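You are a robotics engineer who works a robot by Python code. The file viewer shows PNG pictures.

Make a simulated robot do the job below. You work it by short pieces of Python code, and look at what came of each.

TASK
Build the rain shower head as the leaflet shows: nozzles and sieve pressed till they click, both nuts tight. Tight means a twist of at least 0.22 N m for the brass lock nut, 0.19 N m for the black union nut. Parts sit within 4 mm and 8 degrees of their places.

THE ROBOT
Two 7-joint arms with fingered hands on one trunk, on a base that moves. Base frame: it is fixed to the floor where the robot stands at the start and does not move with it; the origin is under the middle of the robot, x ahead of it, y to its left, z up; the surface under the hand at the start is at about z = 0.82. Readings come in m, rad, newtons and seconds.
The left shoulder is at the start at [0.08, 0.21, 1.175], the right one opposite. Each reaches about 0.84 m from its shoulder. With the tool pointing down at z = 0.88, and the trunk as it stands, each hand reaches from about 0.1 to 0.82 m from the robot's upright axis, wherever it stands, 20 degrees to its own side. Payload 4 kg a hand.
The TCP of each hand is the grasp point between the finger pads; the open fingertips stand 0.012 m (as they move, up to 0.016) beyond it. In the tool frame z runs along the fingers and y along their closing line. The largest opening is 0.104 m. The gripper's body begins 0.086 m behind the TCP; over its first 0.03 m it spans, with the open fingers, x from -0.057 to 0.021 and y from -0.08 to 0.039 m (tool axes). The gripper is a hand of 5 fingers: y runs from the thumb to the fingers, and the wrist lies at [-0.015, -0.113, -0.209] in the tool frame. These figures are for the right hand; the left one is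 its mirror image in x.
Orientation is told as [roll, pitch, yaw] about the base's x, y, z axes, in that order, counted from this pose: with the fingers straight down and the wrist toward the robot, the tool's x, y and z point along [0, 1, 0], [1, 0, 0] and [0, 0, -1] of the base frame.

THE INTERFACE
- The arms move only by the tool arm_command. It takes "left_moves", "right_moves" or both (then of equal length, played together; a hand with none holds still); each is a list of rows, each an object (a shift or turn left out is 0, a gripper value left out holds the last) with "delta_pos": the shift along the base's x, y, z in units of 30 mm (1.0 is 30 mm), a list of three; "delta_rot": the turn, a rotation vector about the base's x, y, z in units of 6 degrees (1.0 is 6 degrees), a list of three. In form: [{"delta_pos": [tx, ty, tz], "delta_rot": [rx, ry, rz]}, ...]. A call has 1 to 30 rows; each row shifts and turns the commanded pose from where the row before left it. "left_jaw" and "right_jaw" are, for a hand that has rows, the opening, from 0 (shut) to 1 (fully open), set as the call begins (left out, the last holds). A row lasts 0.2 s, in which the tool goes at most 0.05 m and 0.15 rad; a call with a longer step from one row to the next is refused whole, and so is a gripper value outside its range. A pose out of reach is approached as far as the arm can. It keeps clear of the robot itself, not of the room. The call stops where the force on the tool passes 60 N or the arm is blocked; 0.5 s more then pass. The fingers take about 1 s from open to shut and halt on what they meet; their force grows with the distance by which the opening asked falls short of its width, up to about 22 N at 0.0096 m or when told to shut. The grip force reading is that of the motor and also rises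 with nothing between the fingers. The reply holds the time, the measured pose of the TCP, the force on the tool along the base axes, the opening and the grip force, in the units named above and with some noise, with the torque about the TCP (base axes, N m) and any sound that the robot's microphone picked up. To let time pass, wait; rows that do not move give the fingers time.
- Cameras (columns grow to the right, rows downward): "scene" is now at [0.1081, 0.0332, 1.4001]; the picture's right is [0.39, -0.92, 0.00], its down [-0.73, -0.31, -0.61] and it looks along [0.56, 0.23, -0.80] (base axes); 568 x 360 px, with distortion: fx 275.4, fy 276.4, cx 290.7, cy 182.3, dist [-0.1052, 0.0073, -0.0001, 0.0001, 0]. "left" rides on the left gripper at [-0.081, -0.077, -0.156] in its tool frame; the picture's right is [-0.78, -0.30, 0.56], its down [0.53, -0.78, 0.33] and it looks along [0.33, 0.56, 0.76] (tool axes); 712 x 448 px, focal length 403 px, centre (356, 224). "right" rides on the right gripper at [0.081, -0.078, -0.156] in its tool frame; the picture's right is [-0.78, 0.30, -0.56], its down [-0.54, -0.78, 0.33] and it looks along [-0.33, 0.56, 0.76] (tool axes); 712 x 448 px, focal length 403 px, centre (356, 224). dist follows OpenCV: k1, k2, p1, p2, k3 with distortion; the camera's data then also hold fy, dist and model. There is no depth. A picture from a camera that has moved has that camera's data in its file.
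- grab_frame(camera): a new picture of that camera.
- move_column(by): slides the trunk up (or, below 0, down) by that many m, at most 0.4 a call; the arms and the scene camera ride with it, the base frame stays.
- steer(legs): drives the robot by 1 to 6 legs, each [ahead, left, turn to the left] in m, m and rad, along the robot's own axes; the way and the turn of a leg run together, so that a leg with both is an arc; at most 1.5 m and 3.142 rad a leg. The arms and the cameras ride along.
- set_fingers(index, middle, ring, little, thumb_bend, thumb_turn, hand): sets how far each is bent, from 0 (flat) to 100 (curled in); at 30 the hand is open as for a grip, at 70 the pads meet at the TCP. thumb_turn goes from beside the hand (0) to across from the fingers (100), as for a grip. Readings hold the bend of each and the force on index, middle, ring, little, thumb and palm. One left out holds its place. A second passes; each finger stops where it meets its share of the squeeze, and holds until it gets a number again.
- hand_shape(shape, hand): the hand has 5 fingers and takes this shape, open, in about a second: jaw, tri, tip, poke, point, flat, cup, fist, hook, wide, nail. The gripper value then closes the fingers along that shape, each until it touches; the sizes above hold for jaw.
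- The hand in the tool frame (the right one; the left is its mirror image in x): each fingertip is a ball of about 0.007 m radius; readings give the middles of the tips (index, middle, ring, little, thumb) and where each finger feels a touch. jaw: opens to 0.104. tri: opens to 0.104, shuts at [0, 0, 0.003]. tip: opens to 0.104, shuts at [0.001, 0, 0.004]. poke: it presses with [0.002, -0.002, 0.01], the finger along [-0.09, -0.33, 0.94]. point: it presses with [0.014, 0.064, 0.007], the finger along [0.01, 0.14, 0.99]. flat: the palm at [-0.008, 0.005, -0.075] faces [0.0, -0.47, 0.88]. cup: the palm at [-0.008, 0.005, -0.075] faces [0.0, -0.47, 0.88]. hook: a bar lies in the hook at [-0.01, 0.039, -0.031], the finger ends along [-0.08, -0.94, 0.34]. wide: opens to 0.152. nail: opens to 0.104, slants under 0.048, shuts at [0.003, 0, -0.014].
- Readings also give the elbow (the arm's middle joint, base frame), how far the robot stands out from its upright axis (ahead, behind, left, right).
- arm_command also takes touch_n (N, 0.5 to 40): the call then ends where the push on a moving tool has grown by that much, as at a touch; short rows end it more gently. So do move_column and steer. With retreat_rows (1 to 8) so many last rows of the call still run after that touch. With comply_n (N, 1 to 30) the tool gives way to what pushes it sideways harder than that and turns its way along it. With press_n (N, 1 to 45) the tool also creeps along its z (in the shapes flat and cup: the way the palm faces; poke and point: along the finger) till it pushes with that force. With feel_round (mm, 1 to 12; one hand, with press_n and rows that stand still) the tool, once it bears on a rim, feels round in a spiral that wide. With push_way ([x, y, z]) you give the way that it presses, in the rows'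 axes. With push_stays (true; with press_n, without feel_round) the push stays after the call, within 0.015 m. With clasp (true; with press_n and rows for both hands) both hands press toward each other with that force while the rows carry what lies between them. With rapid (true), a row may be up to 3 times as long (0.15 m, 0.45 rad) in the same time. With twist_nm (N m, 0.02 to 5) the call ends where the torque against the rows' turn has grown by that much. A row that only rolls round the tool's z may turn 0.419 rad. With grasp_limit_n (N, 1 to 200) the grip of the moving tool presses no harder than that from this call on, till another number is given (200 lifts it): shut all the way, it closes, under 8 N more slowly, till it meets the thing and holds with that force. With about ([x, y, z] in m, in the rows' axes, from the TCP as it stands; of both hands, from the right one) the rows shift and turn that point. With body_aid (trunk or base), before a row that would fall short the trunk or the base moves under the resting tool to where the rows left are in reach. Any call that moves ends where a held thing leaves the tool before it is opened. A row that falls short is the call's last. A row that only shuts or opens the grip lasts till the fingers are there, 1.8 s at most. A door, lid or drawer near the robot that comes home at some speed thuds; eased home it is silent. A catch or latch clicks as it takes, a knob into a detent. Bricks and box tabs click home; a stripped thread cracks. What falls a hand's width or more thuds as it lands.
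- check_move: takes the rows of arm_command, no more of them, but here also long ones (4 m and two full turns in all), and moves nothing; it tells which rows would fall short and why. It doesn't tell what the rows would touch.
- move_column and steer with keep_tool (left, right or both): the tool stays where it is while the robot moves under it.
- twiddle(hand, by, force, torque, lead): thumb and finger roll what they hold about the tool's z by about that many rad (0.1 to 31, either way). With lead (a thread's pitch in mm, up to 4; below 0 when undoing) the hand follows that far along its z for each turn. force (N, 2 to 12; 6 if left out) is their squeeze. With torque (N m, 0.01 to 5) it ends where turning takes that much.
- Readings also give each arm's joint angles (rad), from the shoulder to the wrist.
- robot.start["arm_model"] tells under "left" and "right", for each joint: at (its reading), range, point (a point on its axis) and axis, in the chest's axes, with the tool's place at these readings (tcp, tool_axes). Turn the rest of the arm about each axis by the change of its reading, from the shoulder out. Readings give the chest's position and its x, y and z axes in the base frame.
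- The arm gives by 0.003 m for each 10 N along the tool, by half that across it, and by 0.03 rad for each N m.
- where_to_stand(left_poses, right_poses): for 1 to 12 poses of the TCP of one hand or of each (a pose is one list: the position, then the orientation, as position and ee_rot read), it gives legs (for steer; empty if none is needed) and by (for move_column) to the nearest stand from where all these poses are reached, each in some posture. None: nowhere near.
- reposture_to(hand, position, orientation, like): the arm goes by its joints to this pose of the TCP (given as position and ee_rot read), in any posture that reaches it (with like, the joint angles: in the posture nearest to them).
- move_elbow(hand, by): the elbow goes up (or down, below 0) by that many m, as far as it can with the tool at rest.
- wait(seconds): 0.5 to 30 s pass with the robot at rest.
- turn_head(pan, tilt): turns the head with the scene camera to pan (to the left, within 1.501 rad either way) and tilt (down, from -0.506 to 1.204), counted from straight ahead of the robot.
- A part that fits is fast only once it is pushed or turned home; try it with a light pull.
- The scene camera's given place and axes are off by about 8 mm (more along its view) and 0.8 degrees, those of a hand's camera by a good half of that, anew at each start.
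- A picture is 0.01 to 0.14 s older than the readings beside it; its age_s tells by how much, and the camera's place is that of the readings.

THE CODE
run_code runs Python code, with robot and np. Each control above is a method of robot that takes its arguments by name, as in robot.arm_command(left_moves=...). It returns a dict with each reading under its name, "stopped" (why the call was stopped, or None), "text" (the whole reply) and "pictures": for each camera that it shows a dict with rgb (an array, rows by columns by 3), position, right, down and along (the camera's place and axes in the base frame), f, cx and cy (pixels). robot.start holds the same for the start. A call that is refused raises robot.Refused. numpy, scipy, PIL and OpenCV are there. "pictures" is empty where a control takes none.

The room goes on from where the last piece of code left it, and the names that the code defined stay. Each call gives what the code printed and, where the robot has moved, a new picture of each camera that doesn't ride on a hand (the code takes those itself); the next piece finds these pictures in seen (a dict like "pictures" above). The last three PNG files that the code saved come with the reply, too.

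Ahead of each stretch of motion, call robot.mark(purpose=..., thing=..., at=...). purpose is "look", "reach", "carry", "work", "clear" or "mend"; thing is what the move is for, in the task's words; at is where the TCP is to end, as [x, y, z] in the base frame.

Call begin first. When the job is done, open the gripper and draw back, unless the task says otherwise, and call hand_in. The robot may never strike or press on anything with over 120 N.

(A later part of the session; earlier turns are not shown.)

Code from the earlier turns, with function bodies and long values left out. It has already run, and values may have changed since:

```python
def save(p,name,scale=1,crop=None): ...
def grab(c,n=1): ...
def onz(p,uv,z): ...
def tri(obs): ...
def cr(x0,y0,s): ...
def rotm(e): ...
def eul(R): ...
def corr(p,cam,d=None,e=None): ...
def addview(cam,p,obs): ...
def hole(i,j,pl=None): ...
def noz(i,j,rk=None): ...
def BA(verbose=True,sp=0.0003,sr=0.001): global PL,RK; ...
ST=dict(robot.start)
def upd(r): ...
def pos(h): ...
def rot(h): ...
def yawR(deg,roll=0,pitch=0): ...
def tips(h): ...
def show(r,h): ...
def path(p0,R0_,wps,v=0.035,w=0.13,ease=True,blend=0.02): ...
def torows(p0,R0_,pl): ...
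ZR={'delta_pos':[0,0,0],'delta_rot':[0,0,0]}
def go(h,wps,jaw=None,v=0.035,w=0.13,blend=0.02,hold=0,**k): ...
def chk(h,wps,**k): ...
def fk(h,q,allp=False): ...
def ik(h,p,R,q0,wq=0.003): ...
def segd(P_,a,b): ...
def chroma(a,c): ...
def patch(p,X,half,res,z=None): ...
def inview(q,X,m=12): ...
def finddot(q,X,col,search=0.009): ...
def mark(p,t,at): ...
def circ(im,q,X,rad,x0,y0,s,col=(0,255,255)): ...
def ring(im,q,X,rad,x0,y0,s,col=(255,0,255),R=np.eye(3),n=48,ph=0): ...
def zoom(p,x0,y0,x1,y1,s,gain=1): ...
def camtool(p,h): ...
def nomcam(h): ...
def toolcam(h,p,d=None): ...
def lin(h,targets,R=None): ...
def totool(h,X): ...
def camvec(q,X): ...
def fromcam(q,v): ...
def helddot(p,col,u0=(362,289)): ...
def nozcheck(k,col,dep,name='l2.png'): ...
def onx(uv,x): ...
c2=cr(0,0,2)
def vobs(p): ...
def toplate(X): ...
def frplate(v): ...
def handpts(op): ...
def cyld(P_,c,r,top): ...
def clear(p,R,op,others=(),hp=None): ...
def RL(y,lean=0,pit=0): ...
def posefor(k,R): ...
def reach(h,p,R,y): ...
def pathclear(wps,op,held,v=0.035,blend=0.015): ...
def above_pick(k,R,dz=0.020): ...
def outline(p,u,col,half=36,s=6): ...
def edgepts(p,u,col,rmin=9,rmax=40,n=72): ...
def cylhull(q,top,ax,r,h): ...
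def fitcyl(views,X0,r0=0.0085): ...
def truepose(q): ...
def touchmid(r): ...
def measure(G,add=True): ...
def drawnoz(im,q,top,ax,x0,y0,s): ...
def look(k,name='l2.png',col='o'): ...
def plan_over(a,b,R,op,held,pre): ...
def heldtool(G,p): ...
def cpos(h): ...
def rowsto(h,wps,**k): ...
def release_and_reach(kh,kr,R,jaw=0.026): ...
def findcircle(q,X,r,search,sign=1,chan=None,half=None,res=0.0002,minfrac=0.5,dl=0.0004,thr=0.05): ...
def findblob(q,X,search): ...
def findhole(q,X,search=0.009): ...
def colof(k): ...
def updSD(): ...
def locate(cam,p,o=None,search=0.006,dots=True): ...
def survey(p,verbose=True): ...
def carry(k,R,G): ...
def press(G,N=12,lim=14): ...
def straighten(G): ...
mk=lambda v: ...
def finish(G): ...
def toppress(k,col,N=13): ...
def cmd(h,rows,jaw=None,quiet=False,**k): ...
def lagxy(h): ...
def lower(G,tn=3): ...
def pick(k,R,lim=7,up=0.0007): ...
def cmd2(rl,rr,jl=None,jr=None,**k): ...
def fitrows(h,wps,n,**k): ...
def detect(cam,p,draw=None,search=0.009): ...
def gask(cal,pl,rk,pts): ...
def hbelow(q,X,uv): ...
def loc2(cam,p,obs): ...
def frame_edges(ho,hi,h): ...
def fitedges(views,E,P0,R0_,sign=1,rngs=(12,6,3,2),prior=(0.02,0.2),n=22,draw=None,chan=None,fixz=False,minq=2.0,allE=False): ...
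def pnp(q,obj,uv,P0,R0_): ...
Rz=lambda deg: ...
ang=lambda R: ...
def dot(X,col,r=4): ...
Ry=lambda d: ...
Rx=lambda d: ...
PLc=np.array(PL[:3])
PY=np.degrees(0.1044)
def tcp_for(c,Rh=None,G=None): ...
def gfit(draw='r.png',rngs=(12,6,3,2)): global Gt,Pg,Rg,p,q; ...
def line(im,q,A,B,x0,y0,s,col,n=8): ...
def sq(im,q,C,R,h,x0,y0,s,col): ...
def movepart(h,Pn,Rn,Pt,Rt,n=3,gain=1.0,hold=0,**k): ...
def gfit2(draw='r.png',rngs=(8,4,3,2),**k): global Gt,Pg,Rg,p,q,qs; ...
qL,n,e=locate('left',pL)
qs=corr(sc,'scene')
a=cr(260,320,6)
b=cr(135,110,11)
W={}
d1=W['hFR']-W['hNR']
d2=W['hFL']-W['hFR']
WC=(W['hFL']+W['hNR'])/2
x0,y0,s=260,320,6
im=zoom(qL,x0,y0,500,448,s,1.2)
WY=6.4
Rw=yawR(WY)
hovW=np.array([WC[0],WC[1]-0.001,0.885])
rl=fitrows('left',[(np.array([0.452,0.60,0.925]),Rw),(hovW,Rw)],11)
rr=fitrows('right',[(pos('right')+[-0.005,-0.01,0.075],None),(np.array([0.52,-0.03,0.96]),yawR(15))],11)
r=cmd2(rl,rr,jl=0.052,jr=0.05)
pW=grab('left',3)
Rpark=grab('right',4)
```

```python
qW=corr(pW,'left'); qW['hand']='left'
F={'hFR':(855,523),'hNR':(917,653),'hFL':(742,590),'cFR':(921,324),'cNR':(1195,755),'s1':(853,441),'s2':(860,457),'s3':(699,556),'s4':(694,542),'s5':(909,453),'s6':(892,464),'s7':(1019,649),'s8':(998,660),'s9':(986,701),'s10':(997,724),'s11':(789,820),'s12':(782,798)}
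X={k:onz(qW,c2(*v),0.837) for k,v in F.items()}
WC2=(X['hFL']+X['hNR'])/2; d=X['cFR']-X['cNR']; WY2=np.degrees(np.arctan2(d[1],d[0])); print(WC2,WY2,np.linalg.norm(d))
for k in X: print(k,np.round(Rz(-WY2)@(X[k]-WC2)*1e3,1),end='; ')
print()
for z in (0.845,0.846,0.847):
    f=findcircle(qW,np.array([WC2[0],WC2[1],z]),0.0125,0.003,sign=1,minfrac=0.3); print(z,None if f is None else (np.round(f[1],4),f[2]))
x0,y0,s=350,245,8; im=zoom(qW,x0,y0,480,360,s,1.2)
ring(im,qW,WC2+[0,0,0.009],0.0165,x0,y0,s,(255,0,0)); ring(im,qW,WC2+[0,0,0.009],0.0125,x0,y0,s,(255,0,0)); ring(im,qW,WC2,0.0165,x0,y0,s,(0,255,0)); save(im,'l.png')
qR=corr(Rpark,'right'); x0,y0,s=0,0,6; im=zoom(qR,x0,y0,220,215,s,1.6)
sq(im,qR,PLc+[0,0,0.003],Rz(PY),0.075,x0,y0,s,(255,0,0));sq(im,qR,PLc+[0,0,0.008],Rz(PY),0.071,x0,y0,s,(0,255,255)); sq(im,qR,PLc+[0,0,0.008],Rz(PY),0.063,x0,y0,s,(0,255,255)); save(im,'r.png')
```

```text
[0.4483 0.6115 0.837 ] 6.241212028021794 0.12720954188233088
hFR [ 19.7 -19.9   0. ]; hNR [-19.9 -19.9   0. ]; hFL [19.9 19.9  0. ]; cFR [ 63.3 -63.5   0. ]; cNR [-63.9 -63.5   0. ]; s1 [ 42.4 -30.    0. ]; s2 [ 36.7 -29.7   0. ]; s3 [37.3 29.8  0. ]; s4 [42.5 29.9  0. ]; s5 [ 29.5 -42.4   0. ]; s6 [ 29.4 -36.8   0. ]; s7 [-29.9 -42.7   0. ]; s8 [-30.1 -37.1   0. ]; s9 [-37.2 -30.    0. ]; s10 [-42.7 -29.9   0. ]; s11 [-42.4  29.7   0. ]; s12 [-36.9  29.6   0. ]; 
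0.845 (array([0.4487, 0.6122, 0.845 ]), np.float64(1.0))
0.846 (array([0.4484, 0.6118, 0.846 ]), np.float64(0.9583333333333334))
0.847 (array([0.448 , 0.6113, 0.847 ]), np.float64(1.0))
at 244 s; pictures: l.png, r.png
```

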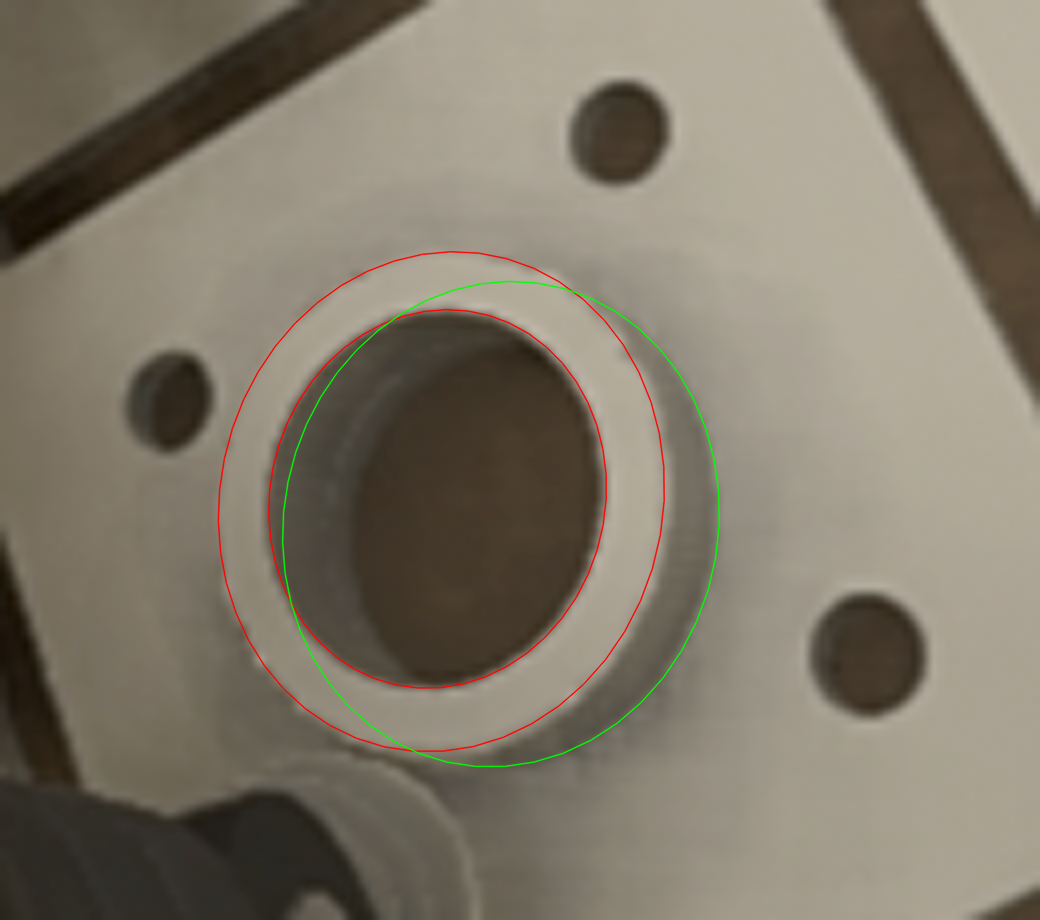

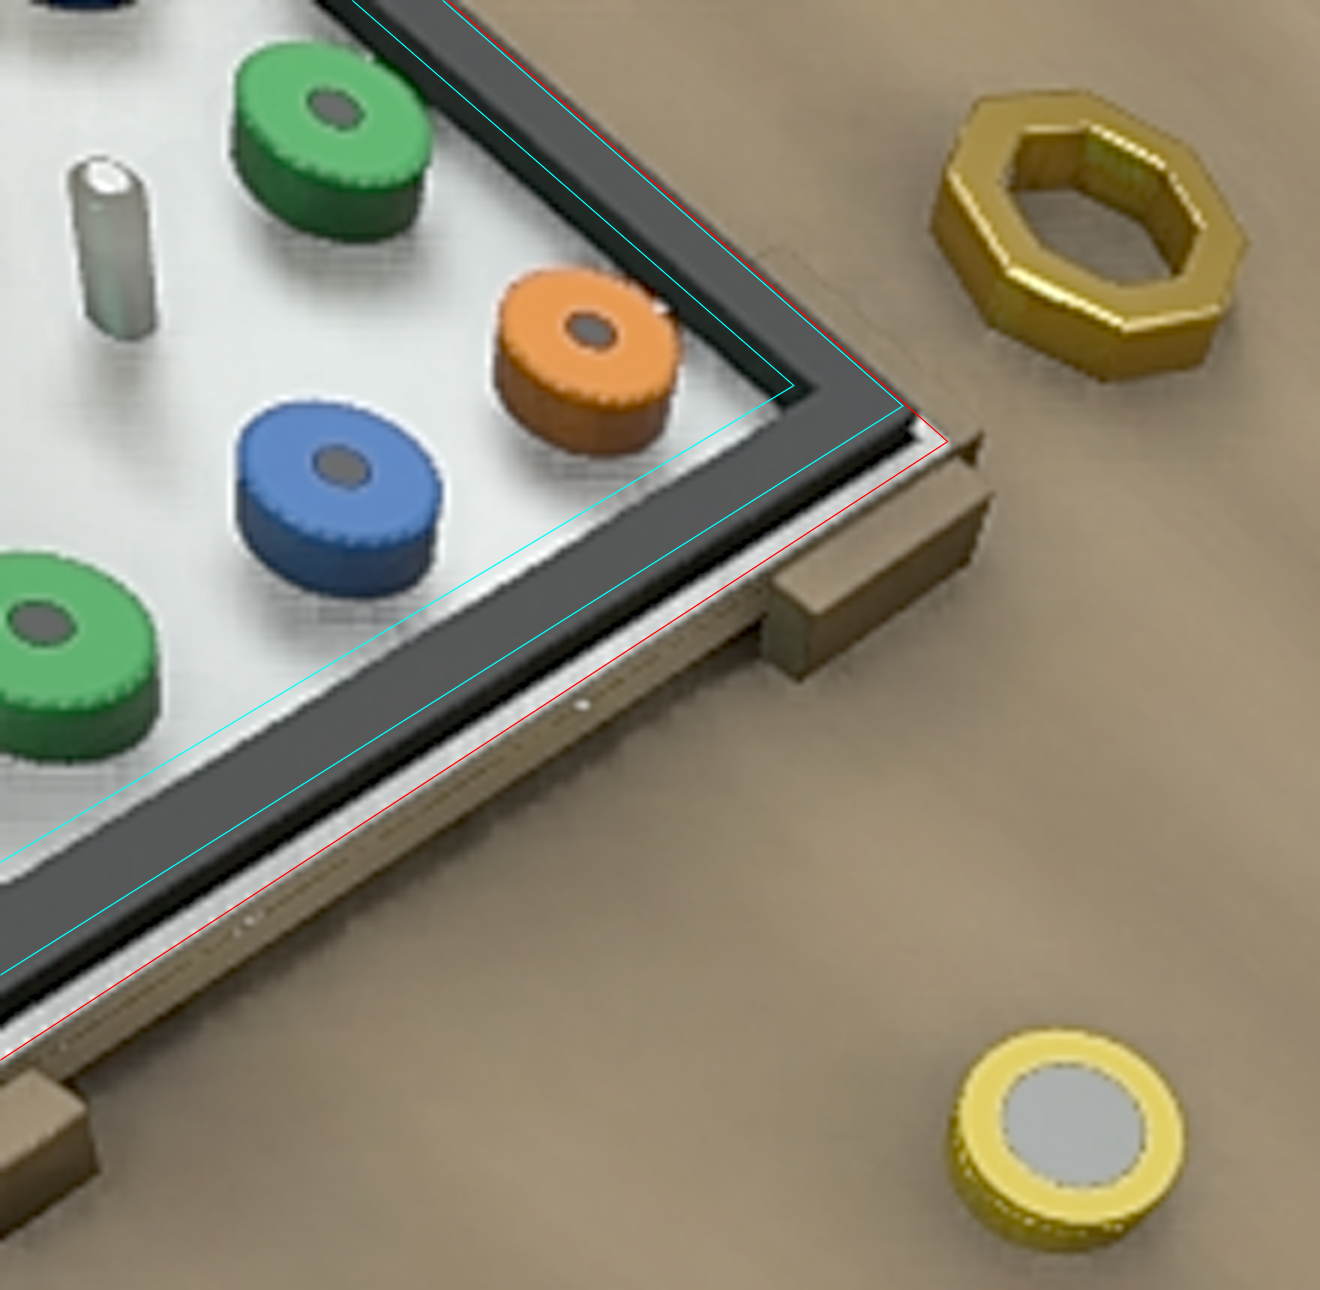

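```python
WC=WC2; WY=6.25
tp,tR=truepose(qW); d=np.array([WC[0]-0.0003,WC[1],0.857])-tp; print(d)
rows=[mk(d*f) for f in (0.3,0.4,0.3)]
r=cmd('left',rows,jaw=0.044)
r=cmd('left',[mk([0,0,-0.0016])]*7,touch_n=2.5)
p=grab('left',2); q=corr(p,'left'); q['hand']='left'; tp,tR=truepose(q)
f=findcircle(q,np.array([WC[0],WC[1],0.8465]),0.0125,0.003,sign=1,minfrac=0.3); print(f, None if f is None else tR.T@(f[1]-tp)); print(ST['left_fingertips']); save(p,'l.png',2)
```

```text
[-0.0028  0.0008 -0.0286]
clock=244.7 | position=[0.4478, 0.6118, 0.8578] | ee_rot=[-0.001, 0.0, 0.107] | wrist_force=[0.5, 0.3, 0.6] | torque=[0.02, 0.01, 0.01] | grip_width=0.0422 | gripper_force=0.1 | finger forces=[0.0, 0.0, 0.0, 0.1, 0.0, 0.1]
   extra: {"left joints allow a turn about the tool's z of": [0.698, -2.443]}
clock=246.8 | position=[0.4465, 0.6127, 0.8488] | ee_rot=[-0.001, 0.0, 0.107] | wrist_force=[-0.5, 0.6, 0.0] | torque=[-0.01, 0.0, 0.02] | grip_width=0.0429 | gripper_force=0.1 | finger forces=[0.2, 0.0, 0.1, 0.0, 0.1, 0.0]
   STOP: stopped in row 7 (left hand): the force on the tool changed by as much as was asked; the commanded pose now lies on the row's line, as far along as the tool got
   extra: {"left joints allow a turn about the tool's z of": [0.698, -2.443], 'stopped in row 7 (left hand)': "the force on the tool changed by as much as was asked; the commanded pose now lies on the row's line, as far along as the tool got"}
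(array([364.5955, 285.5437]), array([0.4482, 0.6122, 0.8465]), np.float64(1.0)) [0.0002 0.0004 0.001 ]
[[-0.0079, 0.0293, 0.0039], [0.0093, 0.0291, 0.0033], [0.0249, -0.0067, -0.0554], [0.0356, -0.008, -0.0608], [0.0004, -0.0292, 0.0033]]
at 247 s; pictures: scene, l.png
```

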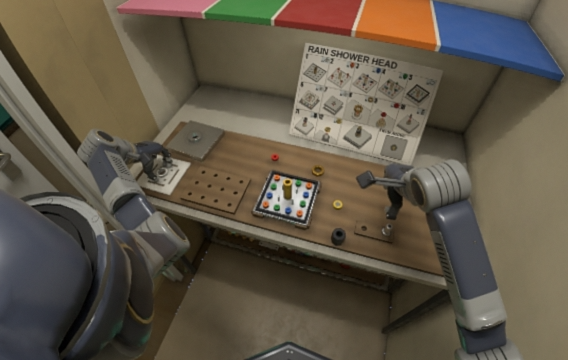

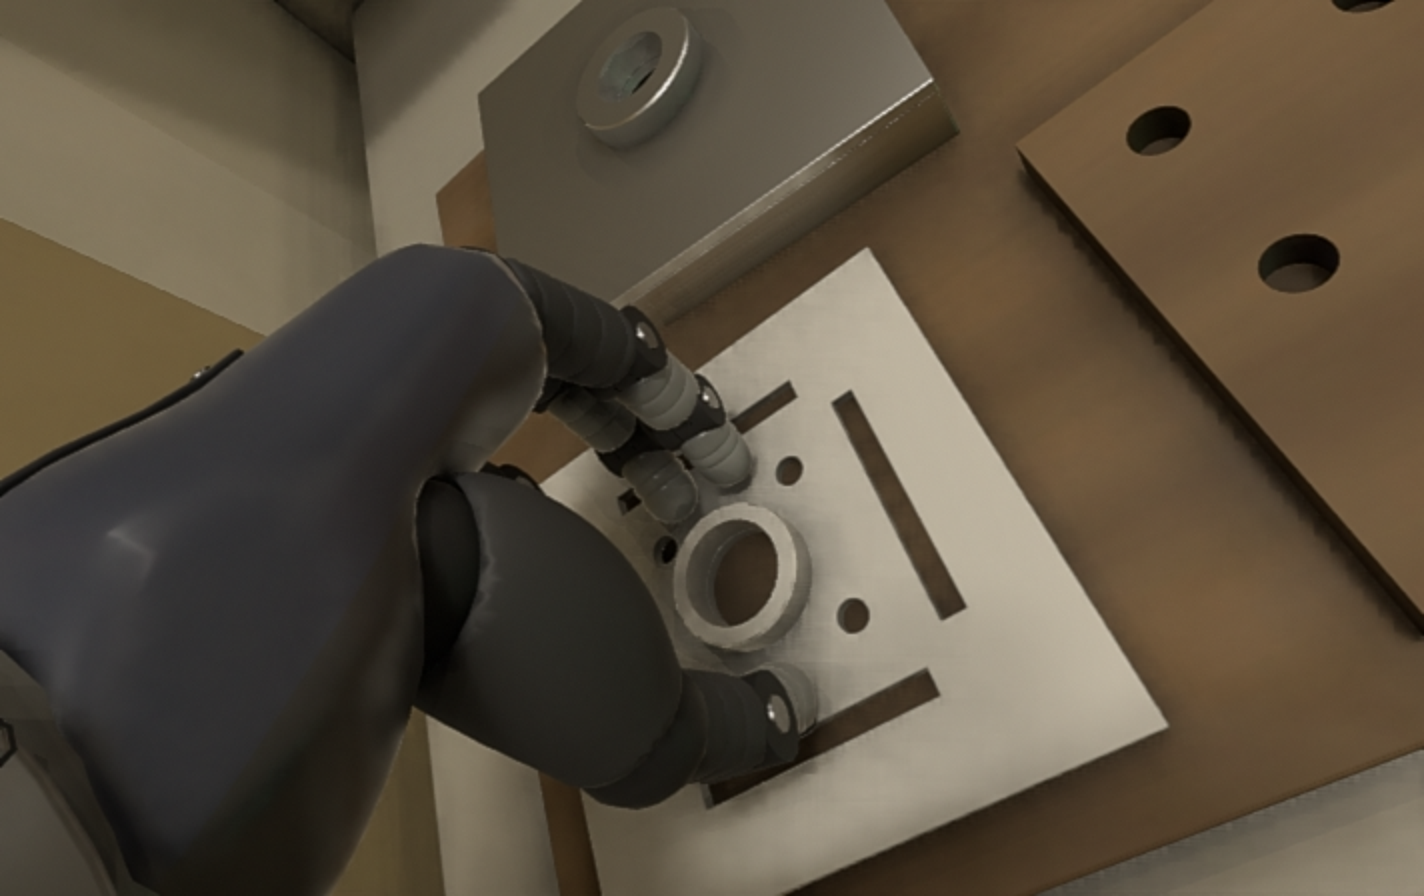

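```python
r=cmd('left',[ZR]*3,jaw=0.0,grasp_limit_n=8)
print(ST['left_fingertips'])
mark('carry','white plate',PLc+[0,0,0.025])
r=cmd('left',[mk([0,0,z]) for z in (0.003,0.006,0.009,0.009,0.005)])
def poly_edges(pts,sg=1):
    E=[]; pts=np.array(pts,float); c=pts.mean(0)
    for i in range(len(pts)):
        a,b=pts[i],pts[(i+1)%len(pts)]; t=(b-a)/np.linalg.norm(b-a); n=np.array([t[1],-t[0],0]); n*=np.sign(n@(a-c))*sg
        if np.linalg.norm(b-a)>0.01: E.append((a+t*0.002,b-t*0.002,n,np.array([0,0,1.])))
    return E
WE=poly_edges([[.064,.064,0],[-.064,.064,0],[-.064,-.064,0],[.064,-.064,0]])
for k in range(4): WE+=poly_edges(np.array([[.037,.03,0],[.043,.03,0],[.043,-.03,0],[.037,-.03,0]])@Rz(90*k).T,-1)
HANDT=[np.array([[378,235],[360,190],[330,150],[250,118],[192,118],[0,240],[0,448],[272,448],[320,415],[405,385],[414,355],[400,330],[345,335],[335,295],[350,262]],float)]
p=grab('left',3); q=corr(p,'left'); q['hand']='left'; tp,tR=truepose(q)
Wt=(np.array([0.0003,0.0004,0.0105]),yawR(0).T)
Pw,Rw_,n2,inl=fitedges([(q,HANDT)],WE,tp+tR@Wt[0],tR@Wt[1],-1,rngs=(10,5,3,2),draw='l.png',prior=(0.004,0.05),allE=True)
print(Pw,ang(Rw_),n2,inl); Wt=(tR.T@(Pw-tp),tR.T@Rw_); print(Wt)
```

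```text
clock=248.8 | position=[0.4477, 0.6118, 0.8487] | ee_rot=[0.0, 0.0, 0.107] | wrist_force=[0.9, -0.3, -0.8] | torque=[0.0, -0.04, 0.01] | grip_width=0.029 | gripper_force=7.7 | finger forces=[3.0, 4.3, 0.1, 0.1, 7.2, 0.0]
   extra: {'left_mean force': [0.22, -0.14, 0.03], 'left_touch': [[-0.0077, 0.0146, 0.0047], [0.0065, 0.0157, 0.0038], None, None, [-0.0001, -0.0167, 0.0033]], 'right_mean force': [-0.03, 0.13, 0.07], "left joints allow a turn about the tool's z of": [0.698, -2.443]}
[[-0.0094, 0.0197, 0.0047], [0.0074, 0.0204, 0.0035], [0.0252, -0.007, -0.0642], [0.0365, -0.008, -0.0693], [-0.0015, -0.0223, 0.0026]]
clock=250.2 | position=[0.4469, 0.6142, 0.8792] | ee_rot=[0.0, 0.0, 0.107] | wrist_force=[0.4, 0.2, -1.5] | torque=[-0.04, 0.03, 0.01] | grip_width=0.028 | gripper_force=8.4 | finger forces=[3.0, 4.2, 0.0, 0.0, 6.8, 0.0]
   extra: {'left_touch': [[-0.0088, 0.0155, 0.0043], [0.0078, 0.0148, 0.004], None, None, [0.0013, -0.0171, 0.0043]], "left joints allow a turn about the tool's z of": [0.873, -2.443]}
[0.4487 0.6128 0.8712] [-1.28  0.4   5.16] 105 0.8476190476190476
(array([ 0.0003, -0.0004,  0.0093]), array([[-0.0176,  0.9996,  0.0232],
       [ 0.9998,  0.0174,  0.0105],
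       [ 0.0101,  0.0234, -0.9997]]))
at 250 s; pictures: scene, l.png
```

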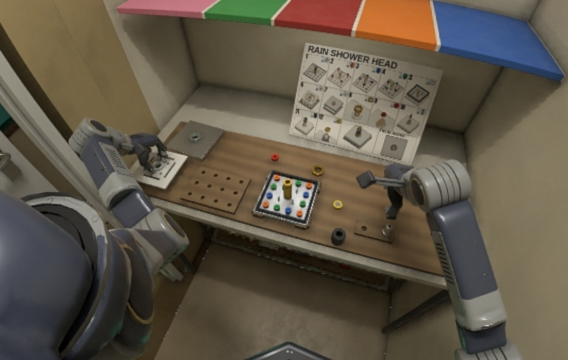

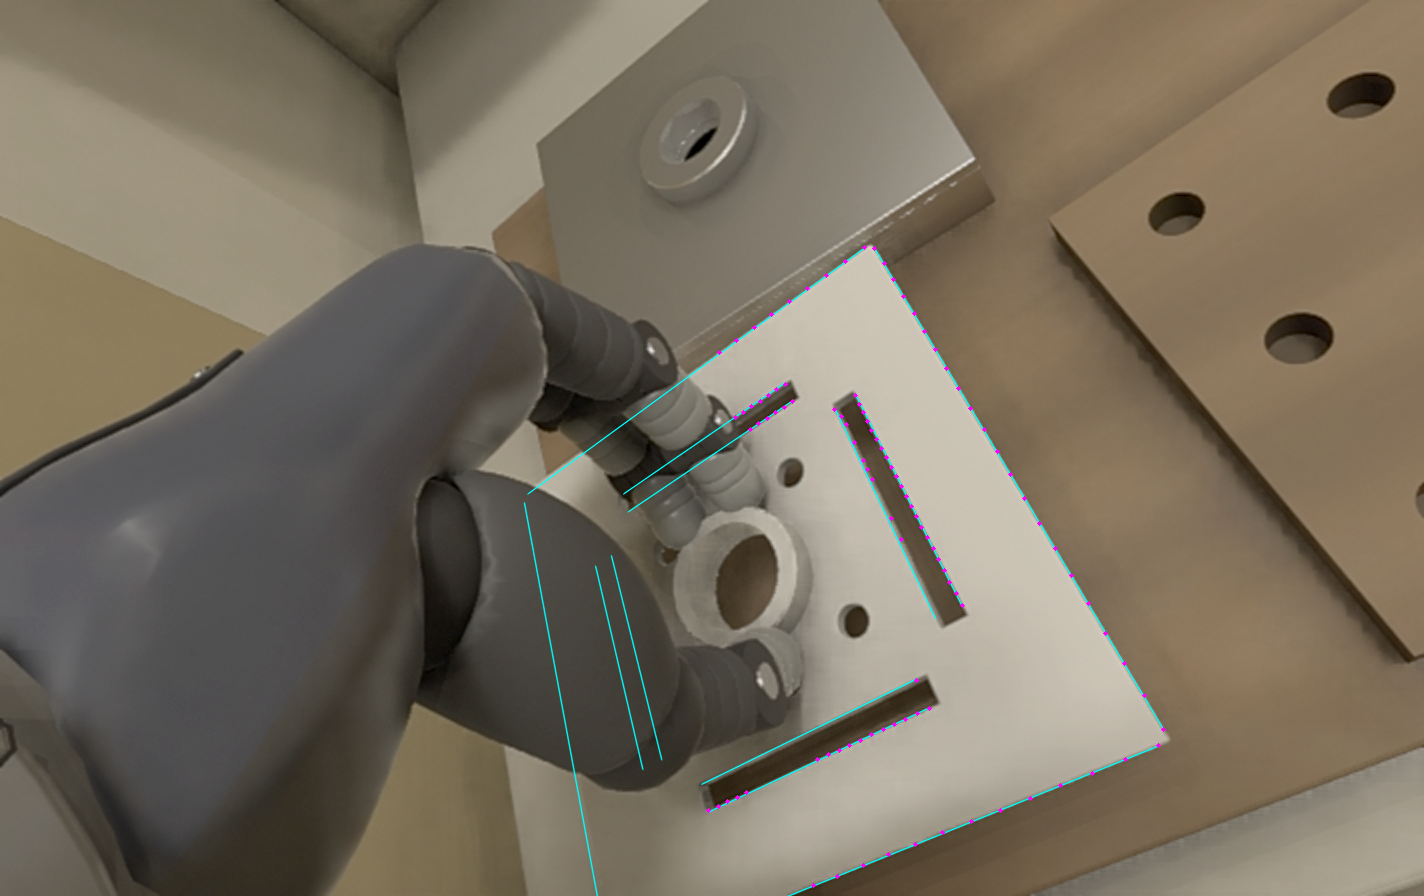

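```python
Rh=Rz(PY)@Wt[1].T
hov=tcp_for(PLc+[-0.0013,0,0.0673+0.003+0.006],Rh,Wt); print(hov)
r=go('left',[(np.array([0.46,0.54,0.945]),None),(np.array([0.505,0.30,0.955]),Rh),(hov+[0,0.005,0.012],Rh),(hov,Rh)],v=0.032,blend=0.02,hold=1)
p=grab('left',4); q=corr(p,'left'); q['hand']='left'; tp,tR=truepose(q)
Pw,Rw_,n2,inl=fitedges([(q,HANDT)],WE,tp+tR@Wt[0],tR@Wt[1],0,rngs=(4,3,2),prior=(0.002,0.03),allE=True)
print(np.round(toplate(Pw)*1e3,1),ang(Rz(-PY)@Rw_),n2,inl)
x0,y0,s=0,0,2; im=zoom(q,0,0,712,448,s,1.3); sq(im,q,PLc+[0,0,0.003],Rz(PY),0.075,x0,y0,s,(255,0,0)); ring(im,q,PLc+[0,0,0.0673],0.007,x0,y0,s,(255,0,0)); sq(im,q,Pw,Rw_,0.064,x0,y0,s,(0,255,255)); save(im,'l.png')
x0,y0,s=325,240,10; im=zoom(q,x0,y0,x0+95,y0+95,s,1.3); im2=im.copy(); ring(im2,q,PLc+[0,0,0.0673],0.007,x0,y0,s,(255,0,0)); ring(im2,q,PLc+[0,0,0.0673],0.012,x0,y0,s,(255,0,0)); ring(im2,q,Pw+Rw_@[0,0,0.0095],0.0125,x0,y0,s,(0,255,255)); ring(im2,q,Pw+Rw_@[0,0,-0.003],0.0125,x0,y0,s,(0,255,0)); save(np.hstack([im,im2]),'l0.png')
pr=grab('right',2); save(pr,'r.png',2)
```

```text
[0.5152 0.2176 0.932 ]
clock=254.2 | position=[0.5146, 0.2187, 0.9323] | ee_rot=[0.02, -0.009, 0.122] | wrist_force=[0.5, -0.4, 0.1] | torque=[-0.01, 0.02, 0.01] | grip_width=0.0289 | gripper_force=7.8 | finger forces=[3.0, 4.2, 0.0, 0.0, 6.9, 0.1]
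   extra: {'left_touch': [[-0.0081, 0.0151, 0.0039], [0.007, 0.0166, 0.0034], None, None, [-0.0003, -0.0172, 0.0035]], "left joints allow a turn about the tool's z of": [3.491, -3.142]}
[-0.4  1.5 73.8] [-0.1  -1.08  0.57] 122 0.8032786885245902
at 254 s; pictures: scene, l.png, l0.png, r.png
```

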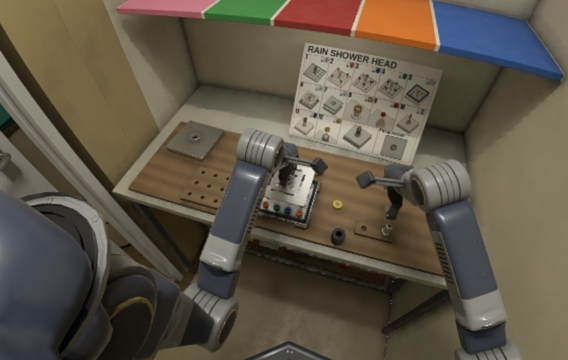

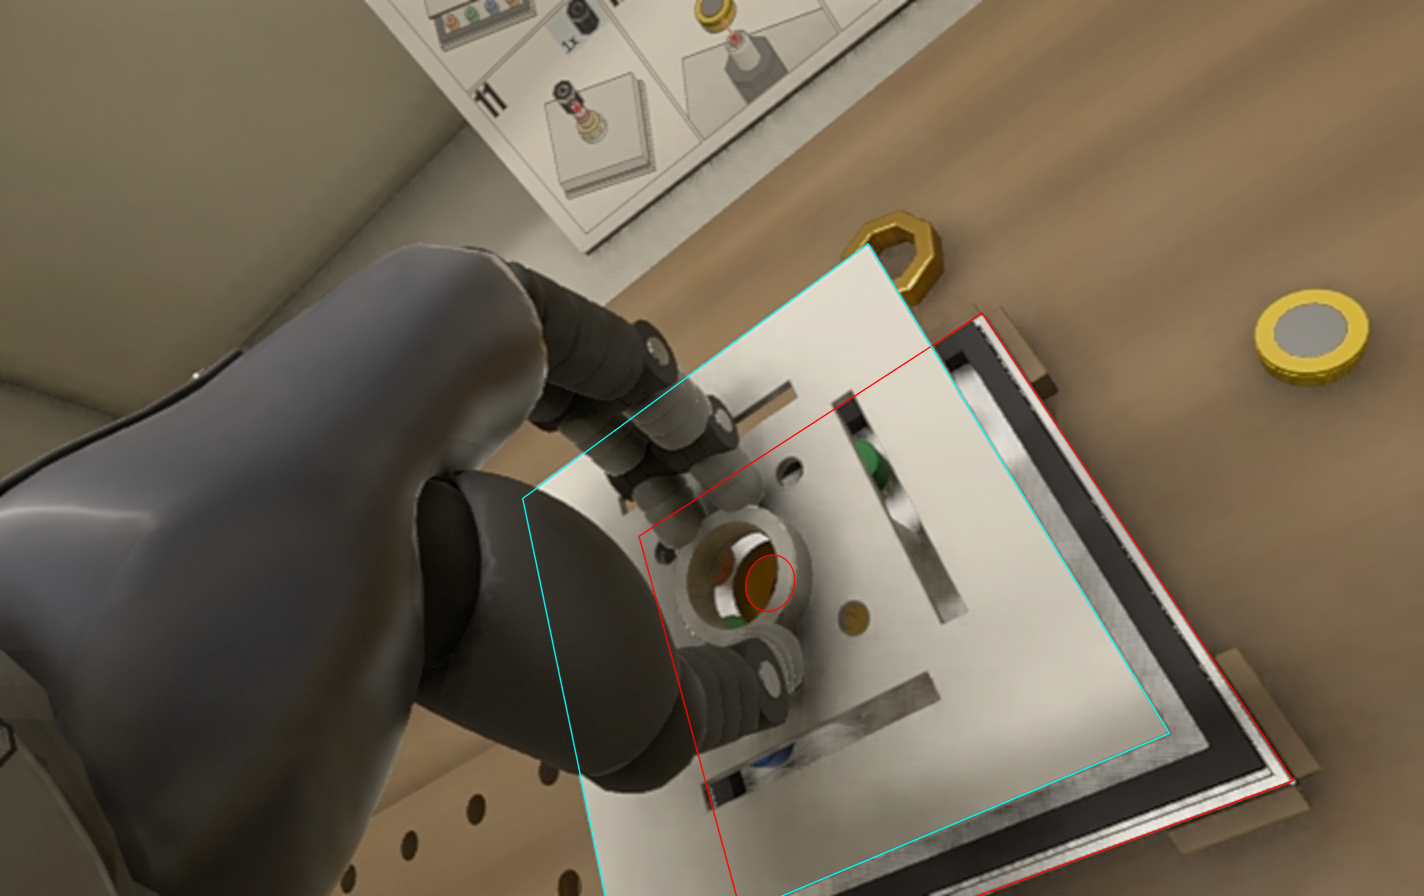

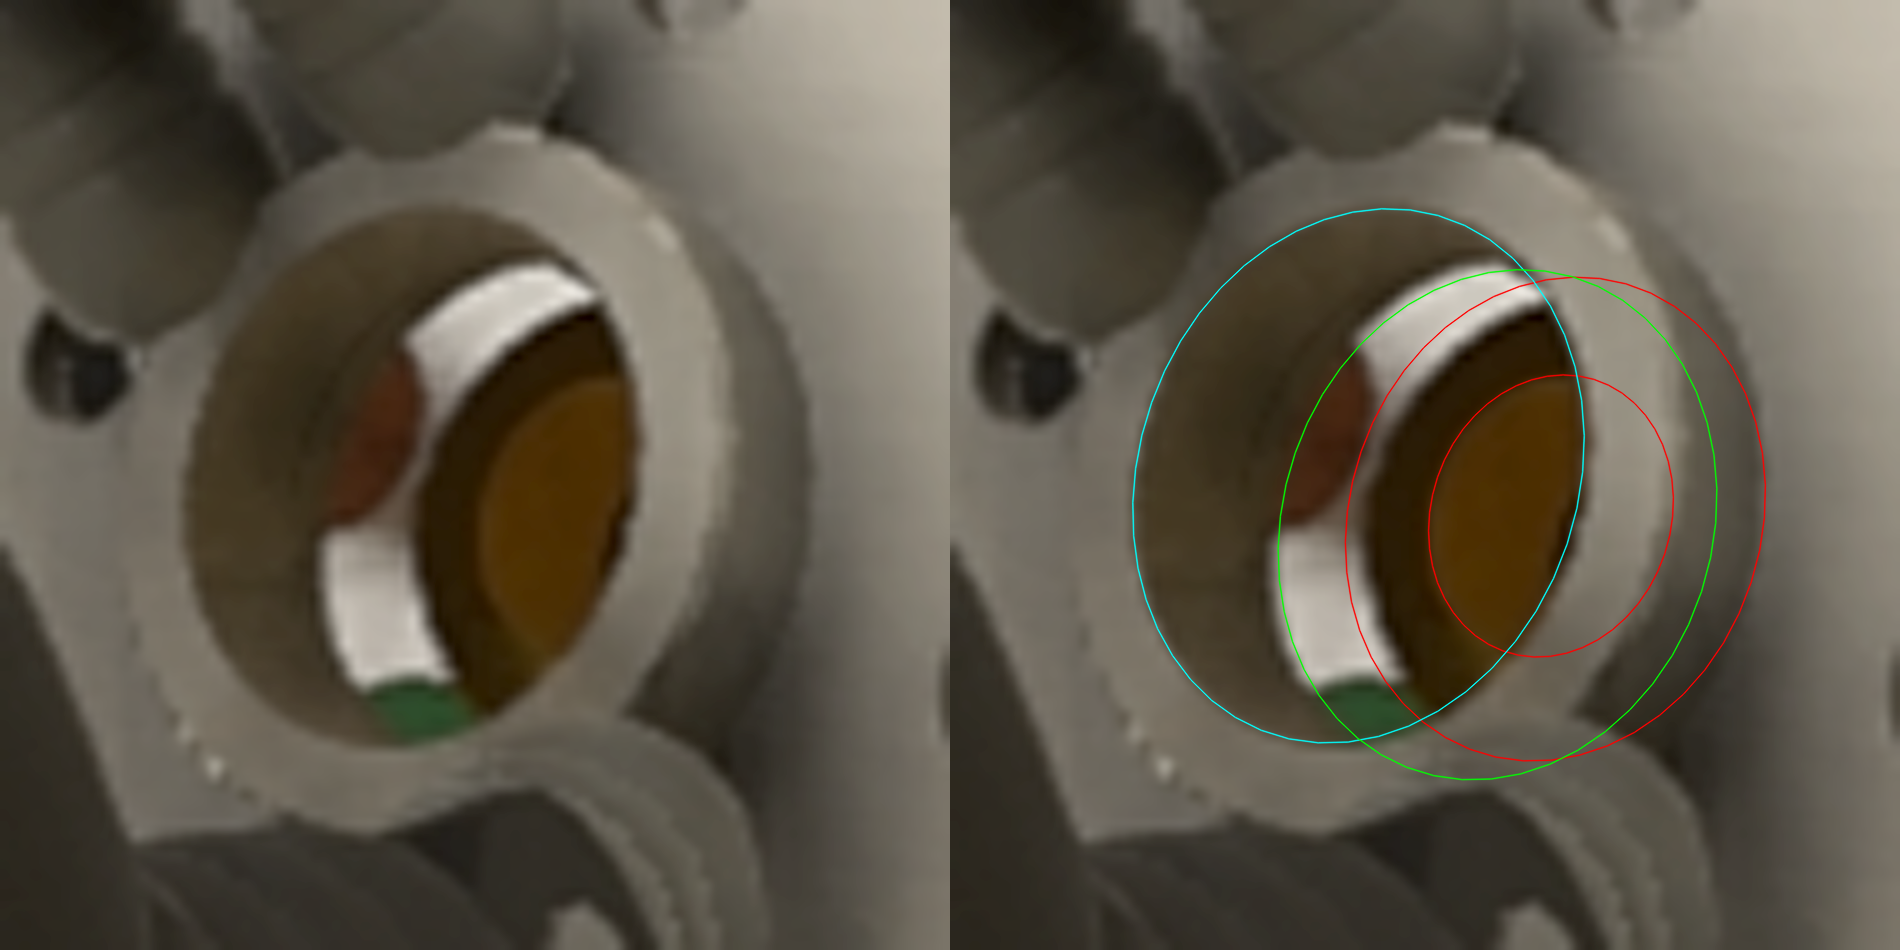

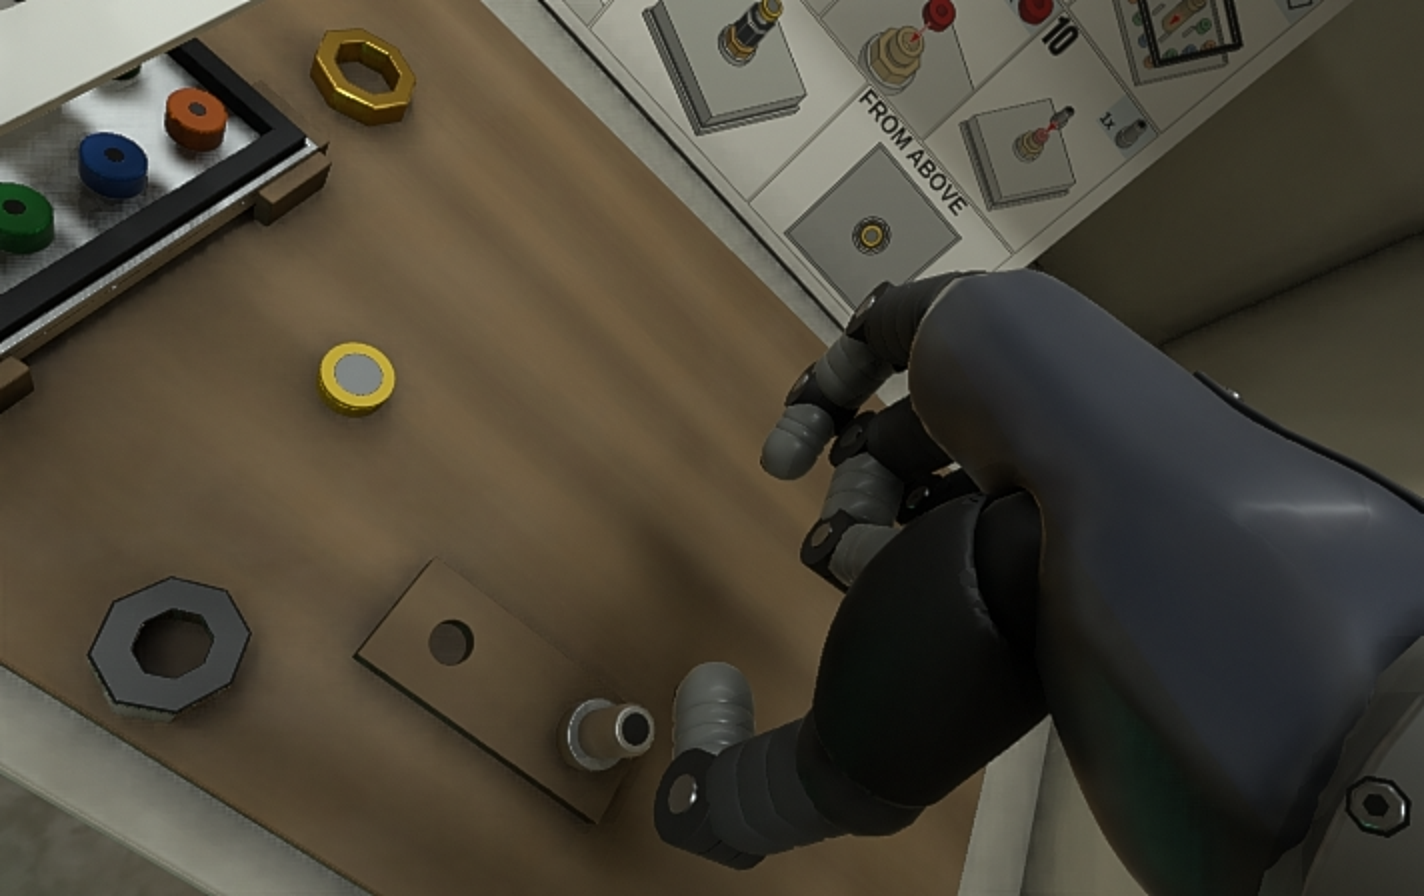

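```python
Wt=(tR.T@(Pw-tp),tR.T@Rw_)
r=movepart('left',Pw,Rw_,frplate([0,0,0.072]),Rz(PY),n=2,gain=0.9)
r=cmd('left',[mk([0,0,-0.002])]*5+[mk([0,0,-0.004])]*9,touch_n=3)
def wfit(draw='l.png'):
    global p,q,tp,tR,Pw,Rw_,Wt
    p=grab('left',4); q=corr(p,'left'); q['hand']='left'; tp,tR=truepose(q)
    Pw,Rw_,n2,inl=fitedges([(q,HANDT)],WE,tp+tR@Wt[0],tR@Wt[1],0,rngs=(6,4,3,2),prior=(0.002,0.03),allE=True)
    print(np.round(toplate(Pw)*1e3,1),ang(Rz(-PY)@Rw_),n2,inl); Wt=(tR.T@(Pw-tp),tR.T@Rw_)
    x0,y0,s=290,100,4; im=zoom(q,x0,y0,680,448,s,1.3); sq(im,q,PLc+[0,0,0.003],Rz(PY),0.075,x0,y0,s,(255,0,0)); sq(im,q,Pw,Rw_,0.064,x0,y0,s,(0,255,255))
    for i in(-1,1):
        for j in(-1,1): ring(im,q,frplate([.02*i,.02*j,0.02]),0.0025,x0,y0,s,(255,0,0))
    save(im,draw)
wfit()
```

```text
shift [ 0.7 -1.3 -1.8] turn [-0.02  0.98 -0.51]
clock=255.8 | position=[0.5137, 0.2159, 0.9295] | ee_rot=[0.031, 0.005, 0.123] | wrist_force=[0.9, 0.5, -0.4] | torque=[0.0, -0.05, 0.0] | grip_width=0.0289 | gripper_force=8.0 | finger forces=[3.0, 4.1, 0.0, 0.1, 6.9, 0.1]
   extra: {'left_touch': [[-0.0082, 0.0145, 0.004], [0.0072, 0.0158, 0.0037], None, None, [-0.0004, -0.0172, 0.0031]], "left joints allow a turn about the tool's z of": [3.491, -3.142]}
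clock=257.9 | position=[0.5145, 0.2157, 0.9185] | ee_rot=[0.029, 0.006, 0.123] | wrist_force=[-0.1, -0.1, -0.4] | torque=[0.01, -0.02, -0.01] | grip_width=0.0289 | gripper_force=8.5 | finger forces=[3.1, 4.1, 0.0, 0.0, 7.2, 0.0]
   STOP: stopped in row 8 (left hand): the force on the tool changed by as much as was asked; the commanded pose now lies on the row's line, as far along as the tool got
   extra: {'left_touch': [[-0.0064, 0.0156, 0.0037], [0.0071, 0.0151, 0.0041], None, None, [0.0, -0.0172, 0.003]], "left joints allow a turn about the tool's z of": [3.491, -3.142], 'stopped in row 8 (left hand)': "the force on the tool changed by as much as was asked; the commanded pose now lies on the row's line, as far along as the tool got"}
[ 0.  -0.5 57.7] [0.82 0.06 0.12] 125 0.808
at 258 s; pictures: scene, l.png
```

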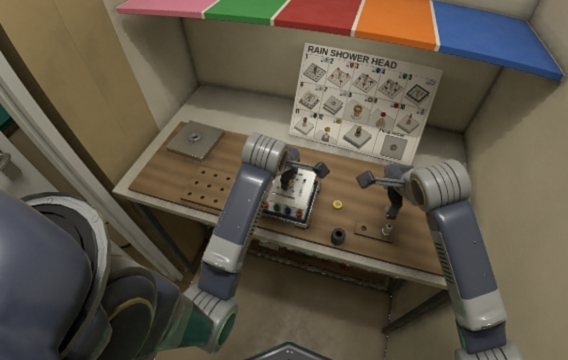

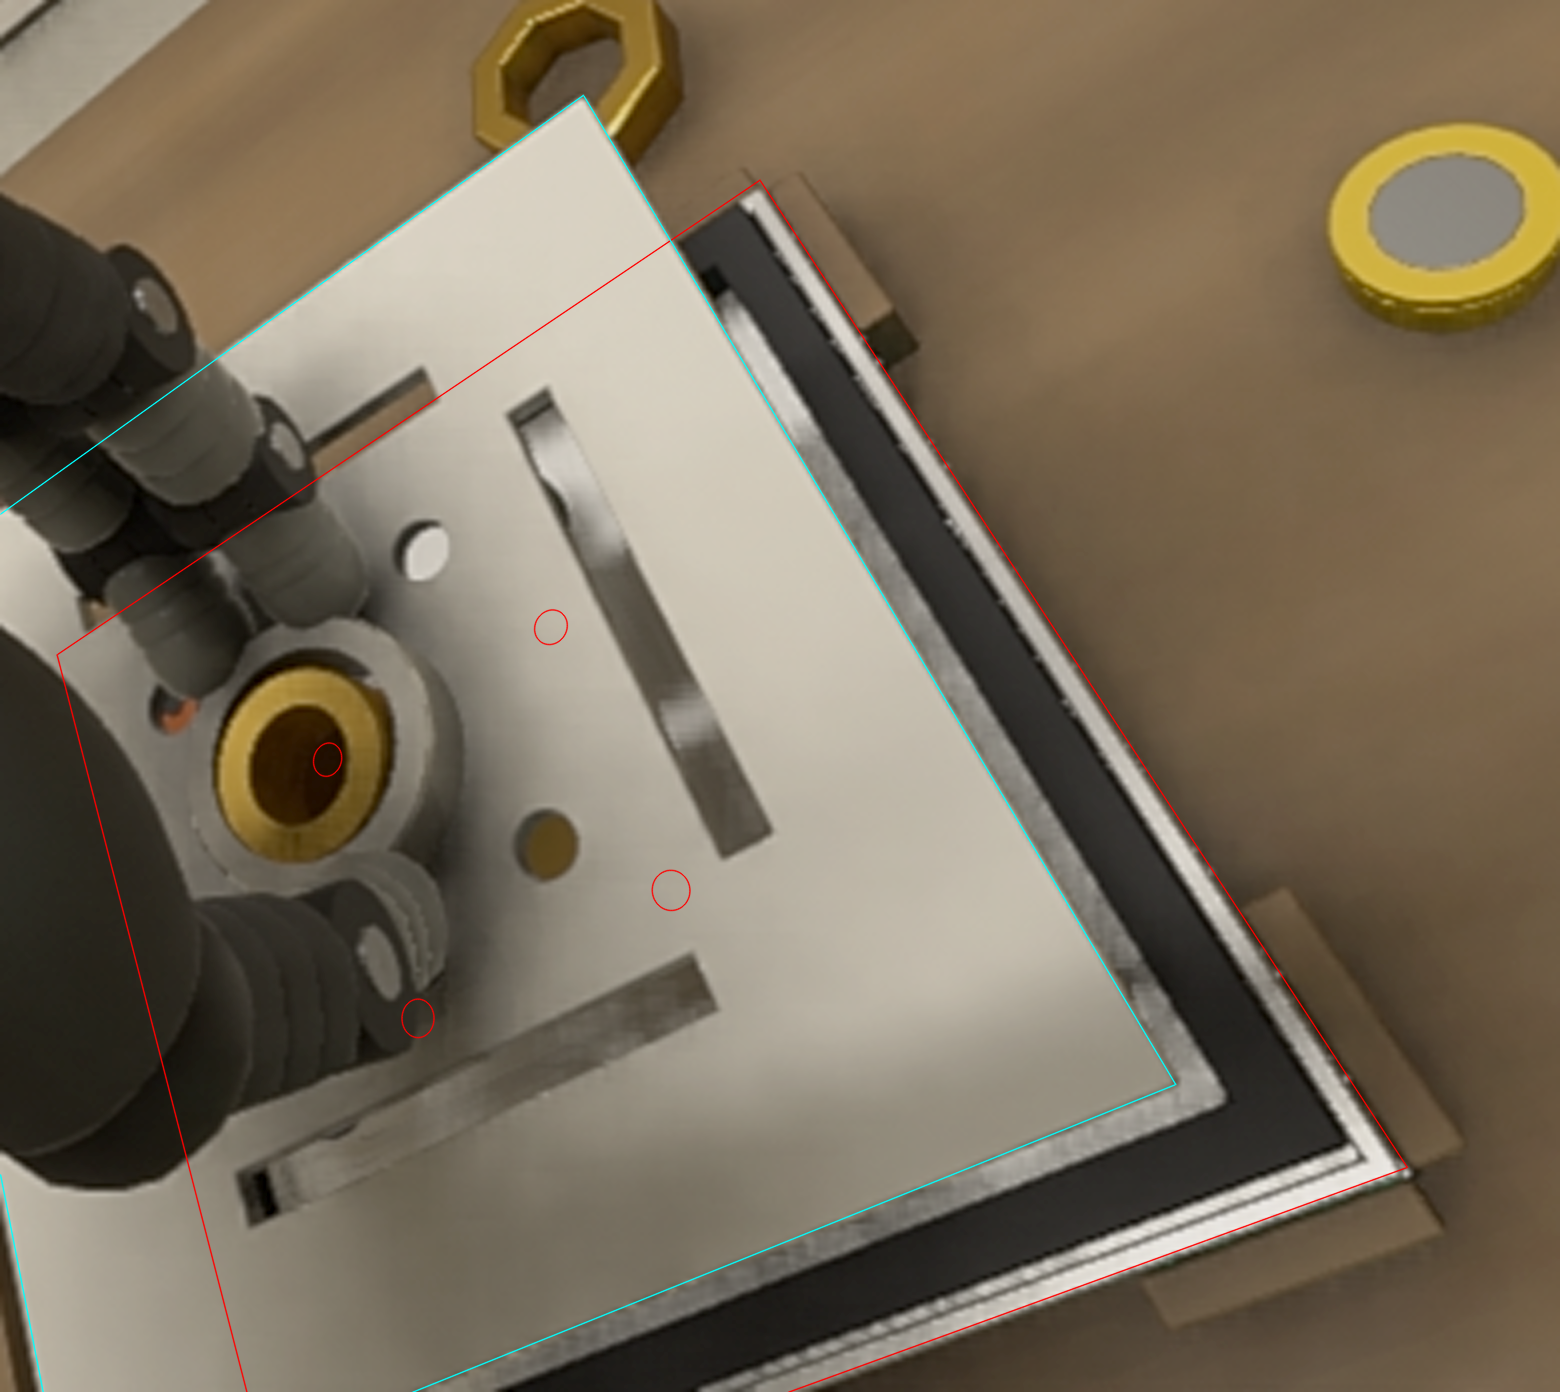

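```python
zt=PLc[2]+0.0673
f1=findcircle(q,np.array([PLc[0],PLc[1],zt]),0.0065,0.003,sign=1,minfrac=0.3); print(f1)
c=cr(290,100,4); o1=onz(q,c(303,765),zt); o2=onz(q,c(305,755),zt); hc=Pw+Rw_@[0,0,0.0095]; print(o1,o2,hc)
off=(o1-o2); off[2]=0; print(off*1e3)
x0,y0,s=330,245,12; im=zoom(q,x0,y0,x0+85,y0+85,s,1.3); ring(im,q,hc,0.0125,x0,y0,s,(0,255,255)); ring(im,q,f1[1],0.011,x0,y0,s,(255,0,0)); save(im,'l.png')
```

```text
(array([363.8953, 290.7928]), array([0.515 , 0.2182, 0.9137]), np.float64(0.9166666666666666))
[0.5146 0.2174 0.9137] [0.5156 0.2169 0.9137] [0.5162 0.2175 0.9136]
[-1.0231  0.5619  0.    ]
at 258 s; pictures: l.png
```

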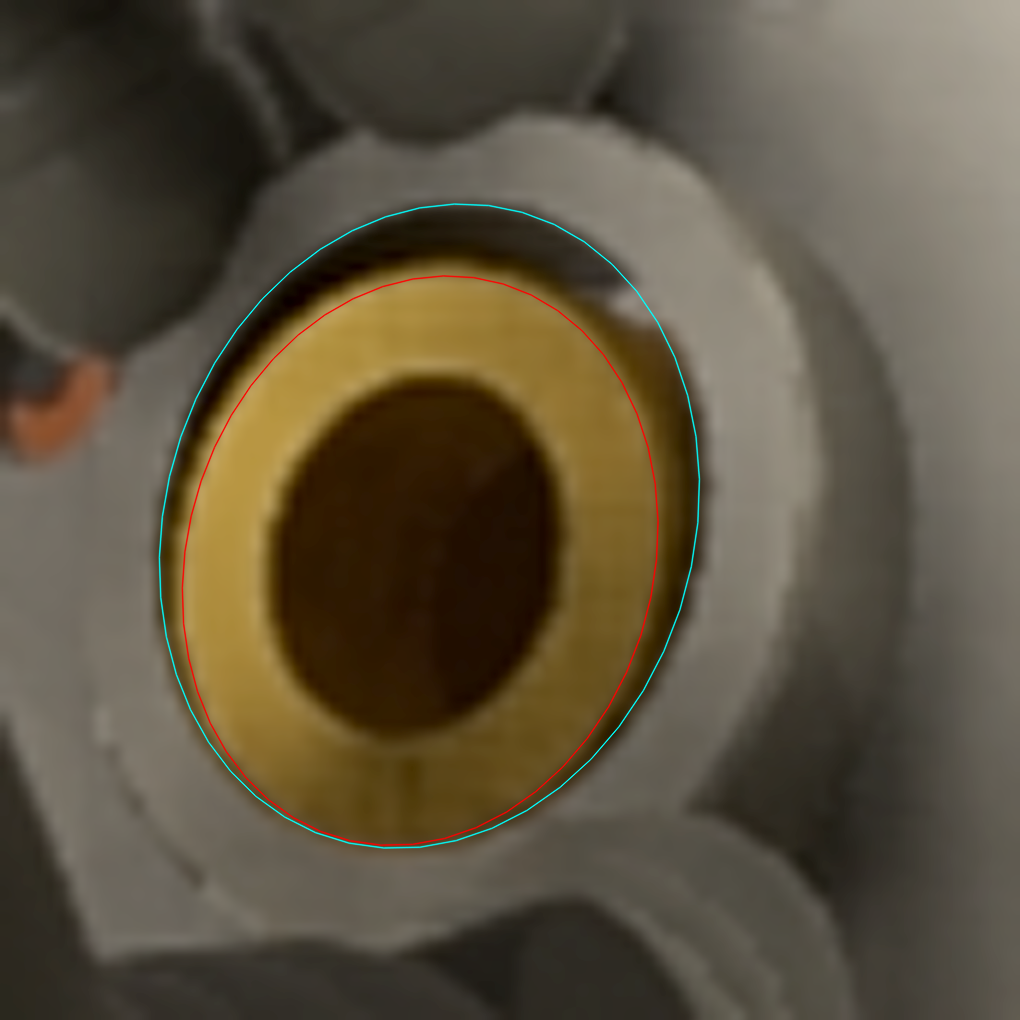

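```python
r=cmd('left',[{'delta_pos':[-0.0007/0.03,0.0004/0.03,0],'delta_rot':[-0.06,0,0]},{'delta_pos':[-0.0005/0.03,0.0003/0.03,-0.0005/0.03],'delta_rot':[-0.05,0,0]}]+[mk([0,0,-0.002])]*2+[mk([0,0,-0.004])]*7,touch_n=3.5)
wfit()
```

```text
clock=260.4 | position=[0.5143, 0.2169, 0.8857] | ee_rot=[0.02, 0.004, 0.123] | wrist_force=[0.1, -0.1, -1.1] | torque=[-0.02, -0.03, 0.0] | grip_width=0.0277 | gripper_force=7.5 | finger forces=[3.0, 4.2, 0.1, 0.0, 6.2, 0.0]
   extra: {'left_touch': [[-0.0077, 0.0146, 0.0042], [0.0069, 0.0159, 0.0045], None, None, [0.0007, -0.017, 0.0034]], "left joints allow a turn about the tool's z of": [3.316, -2.967]}
[-2.3 -0.6 28.2] [ 0.63 -1.82 -0.49] 126 0.8412698412698413
at 260 s; pictures: scene, l.png
```

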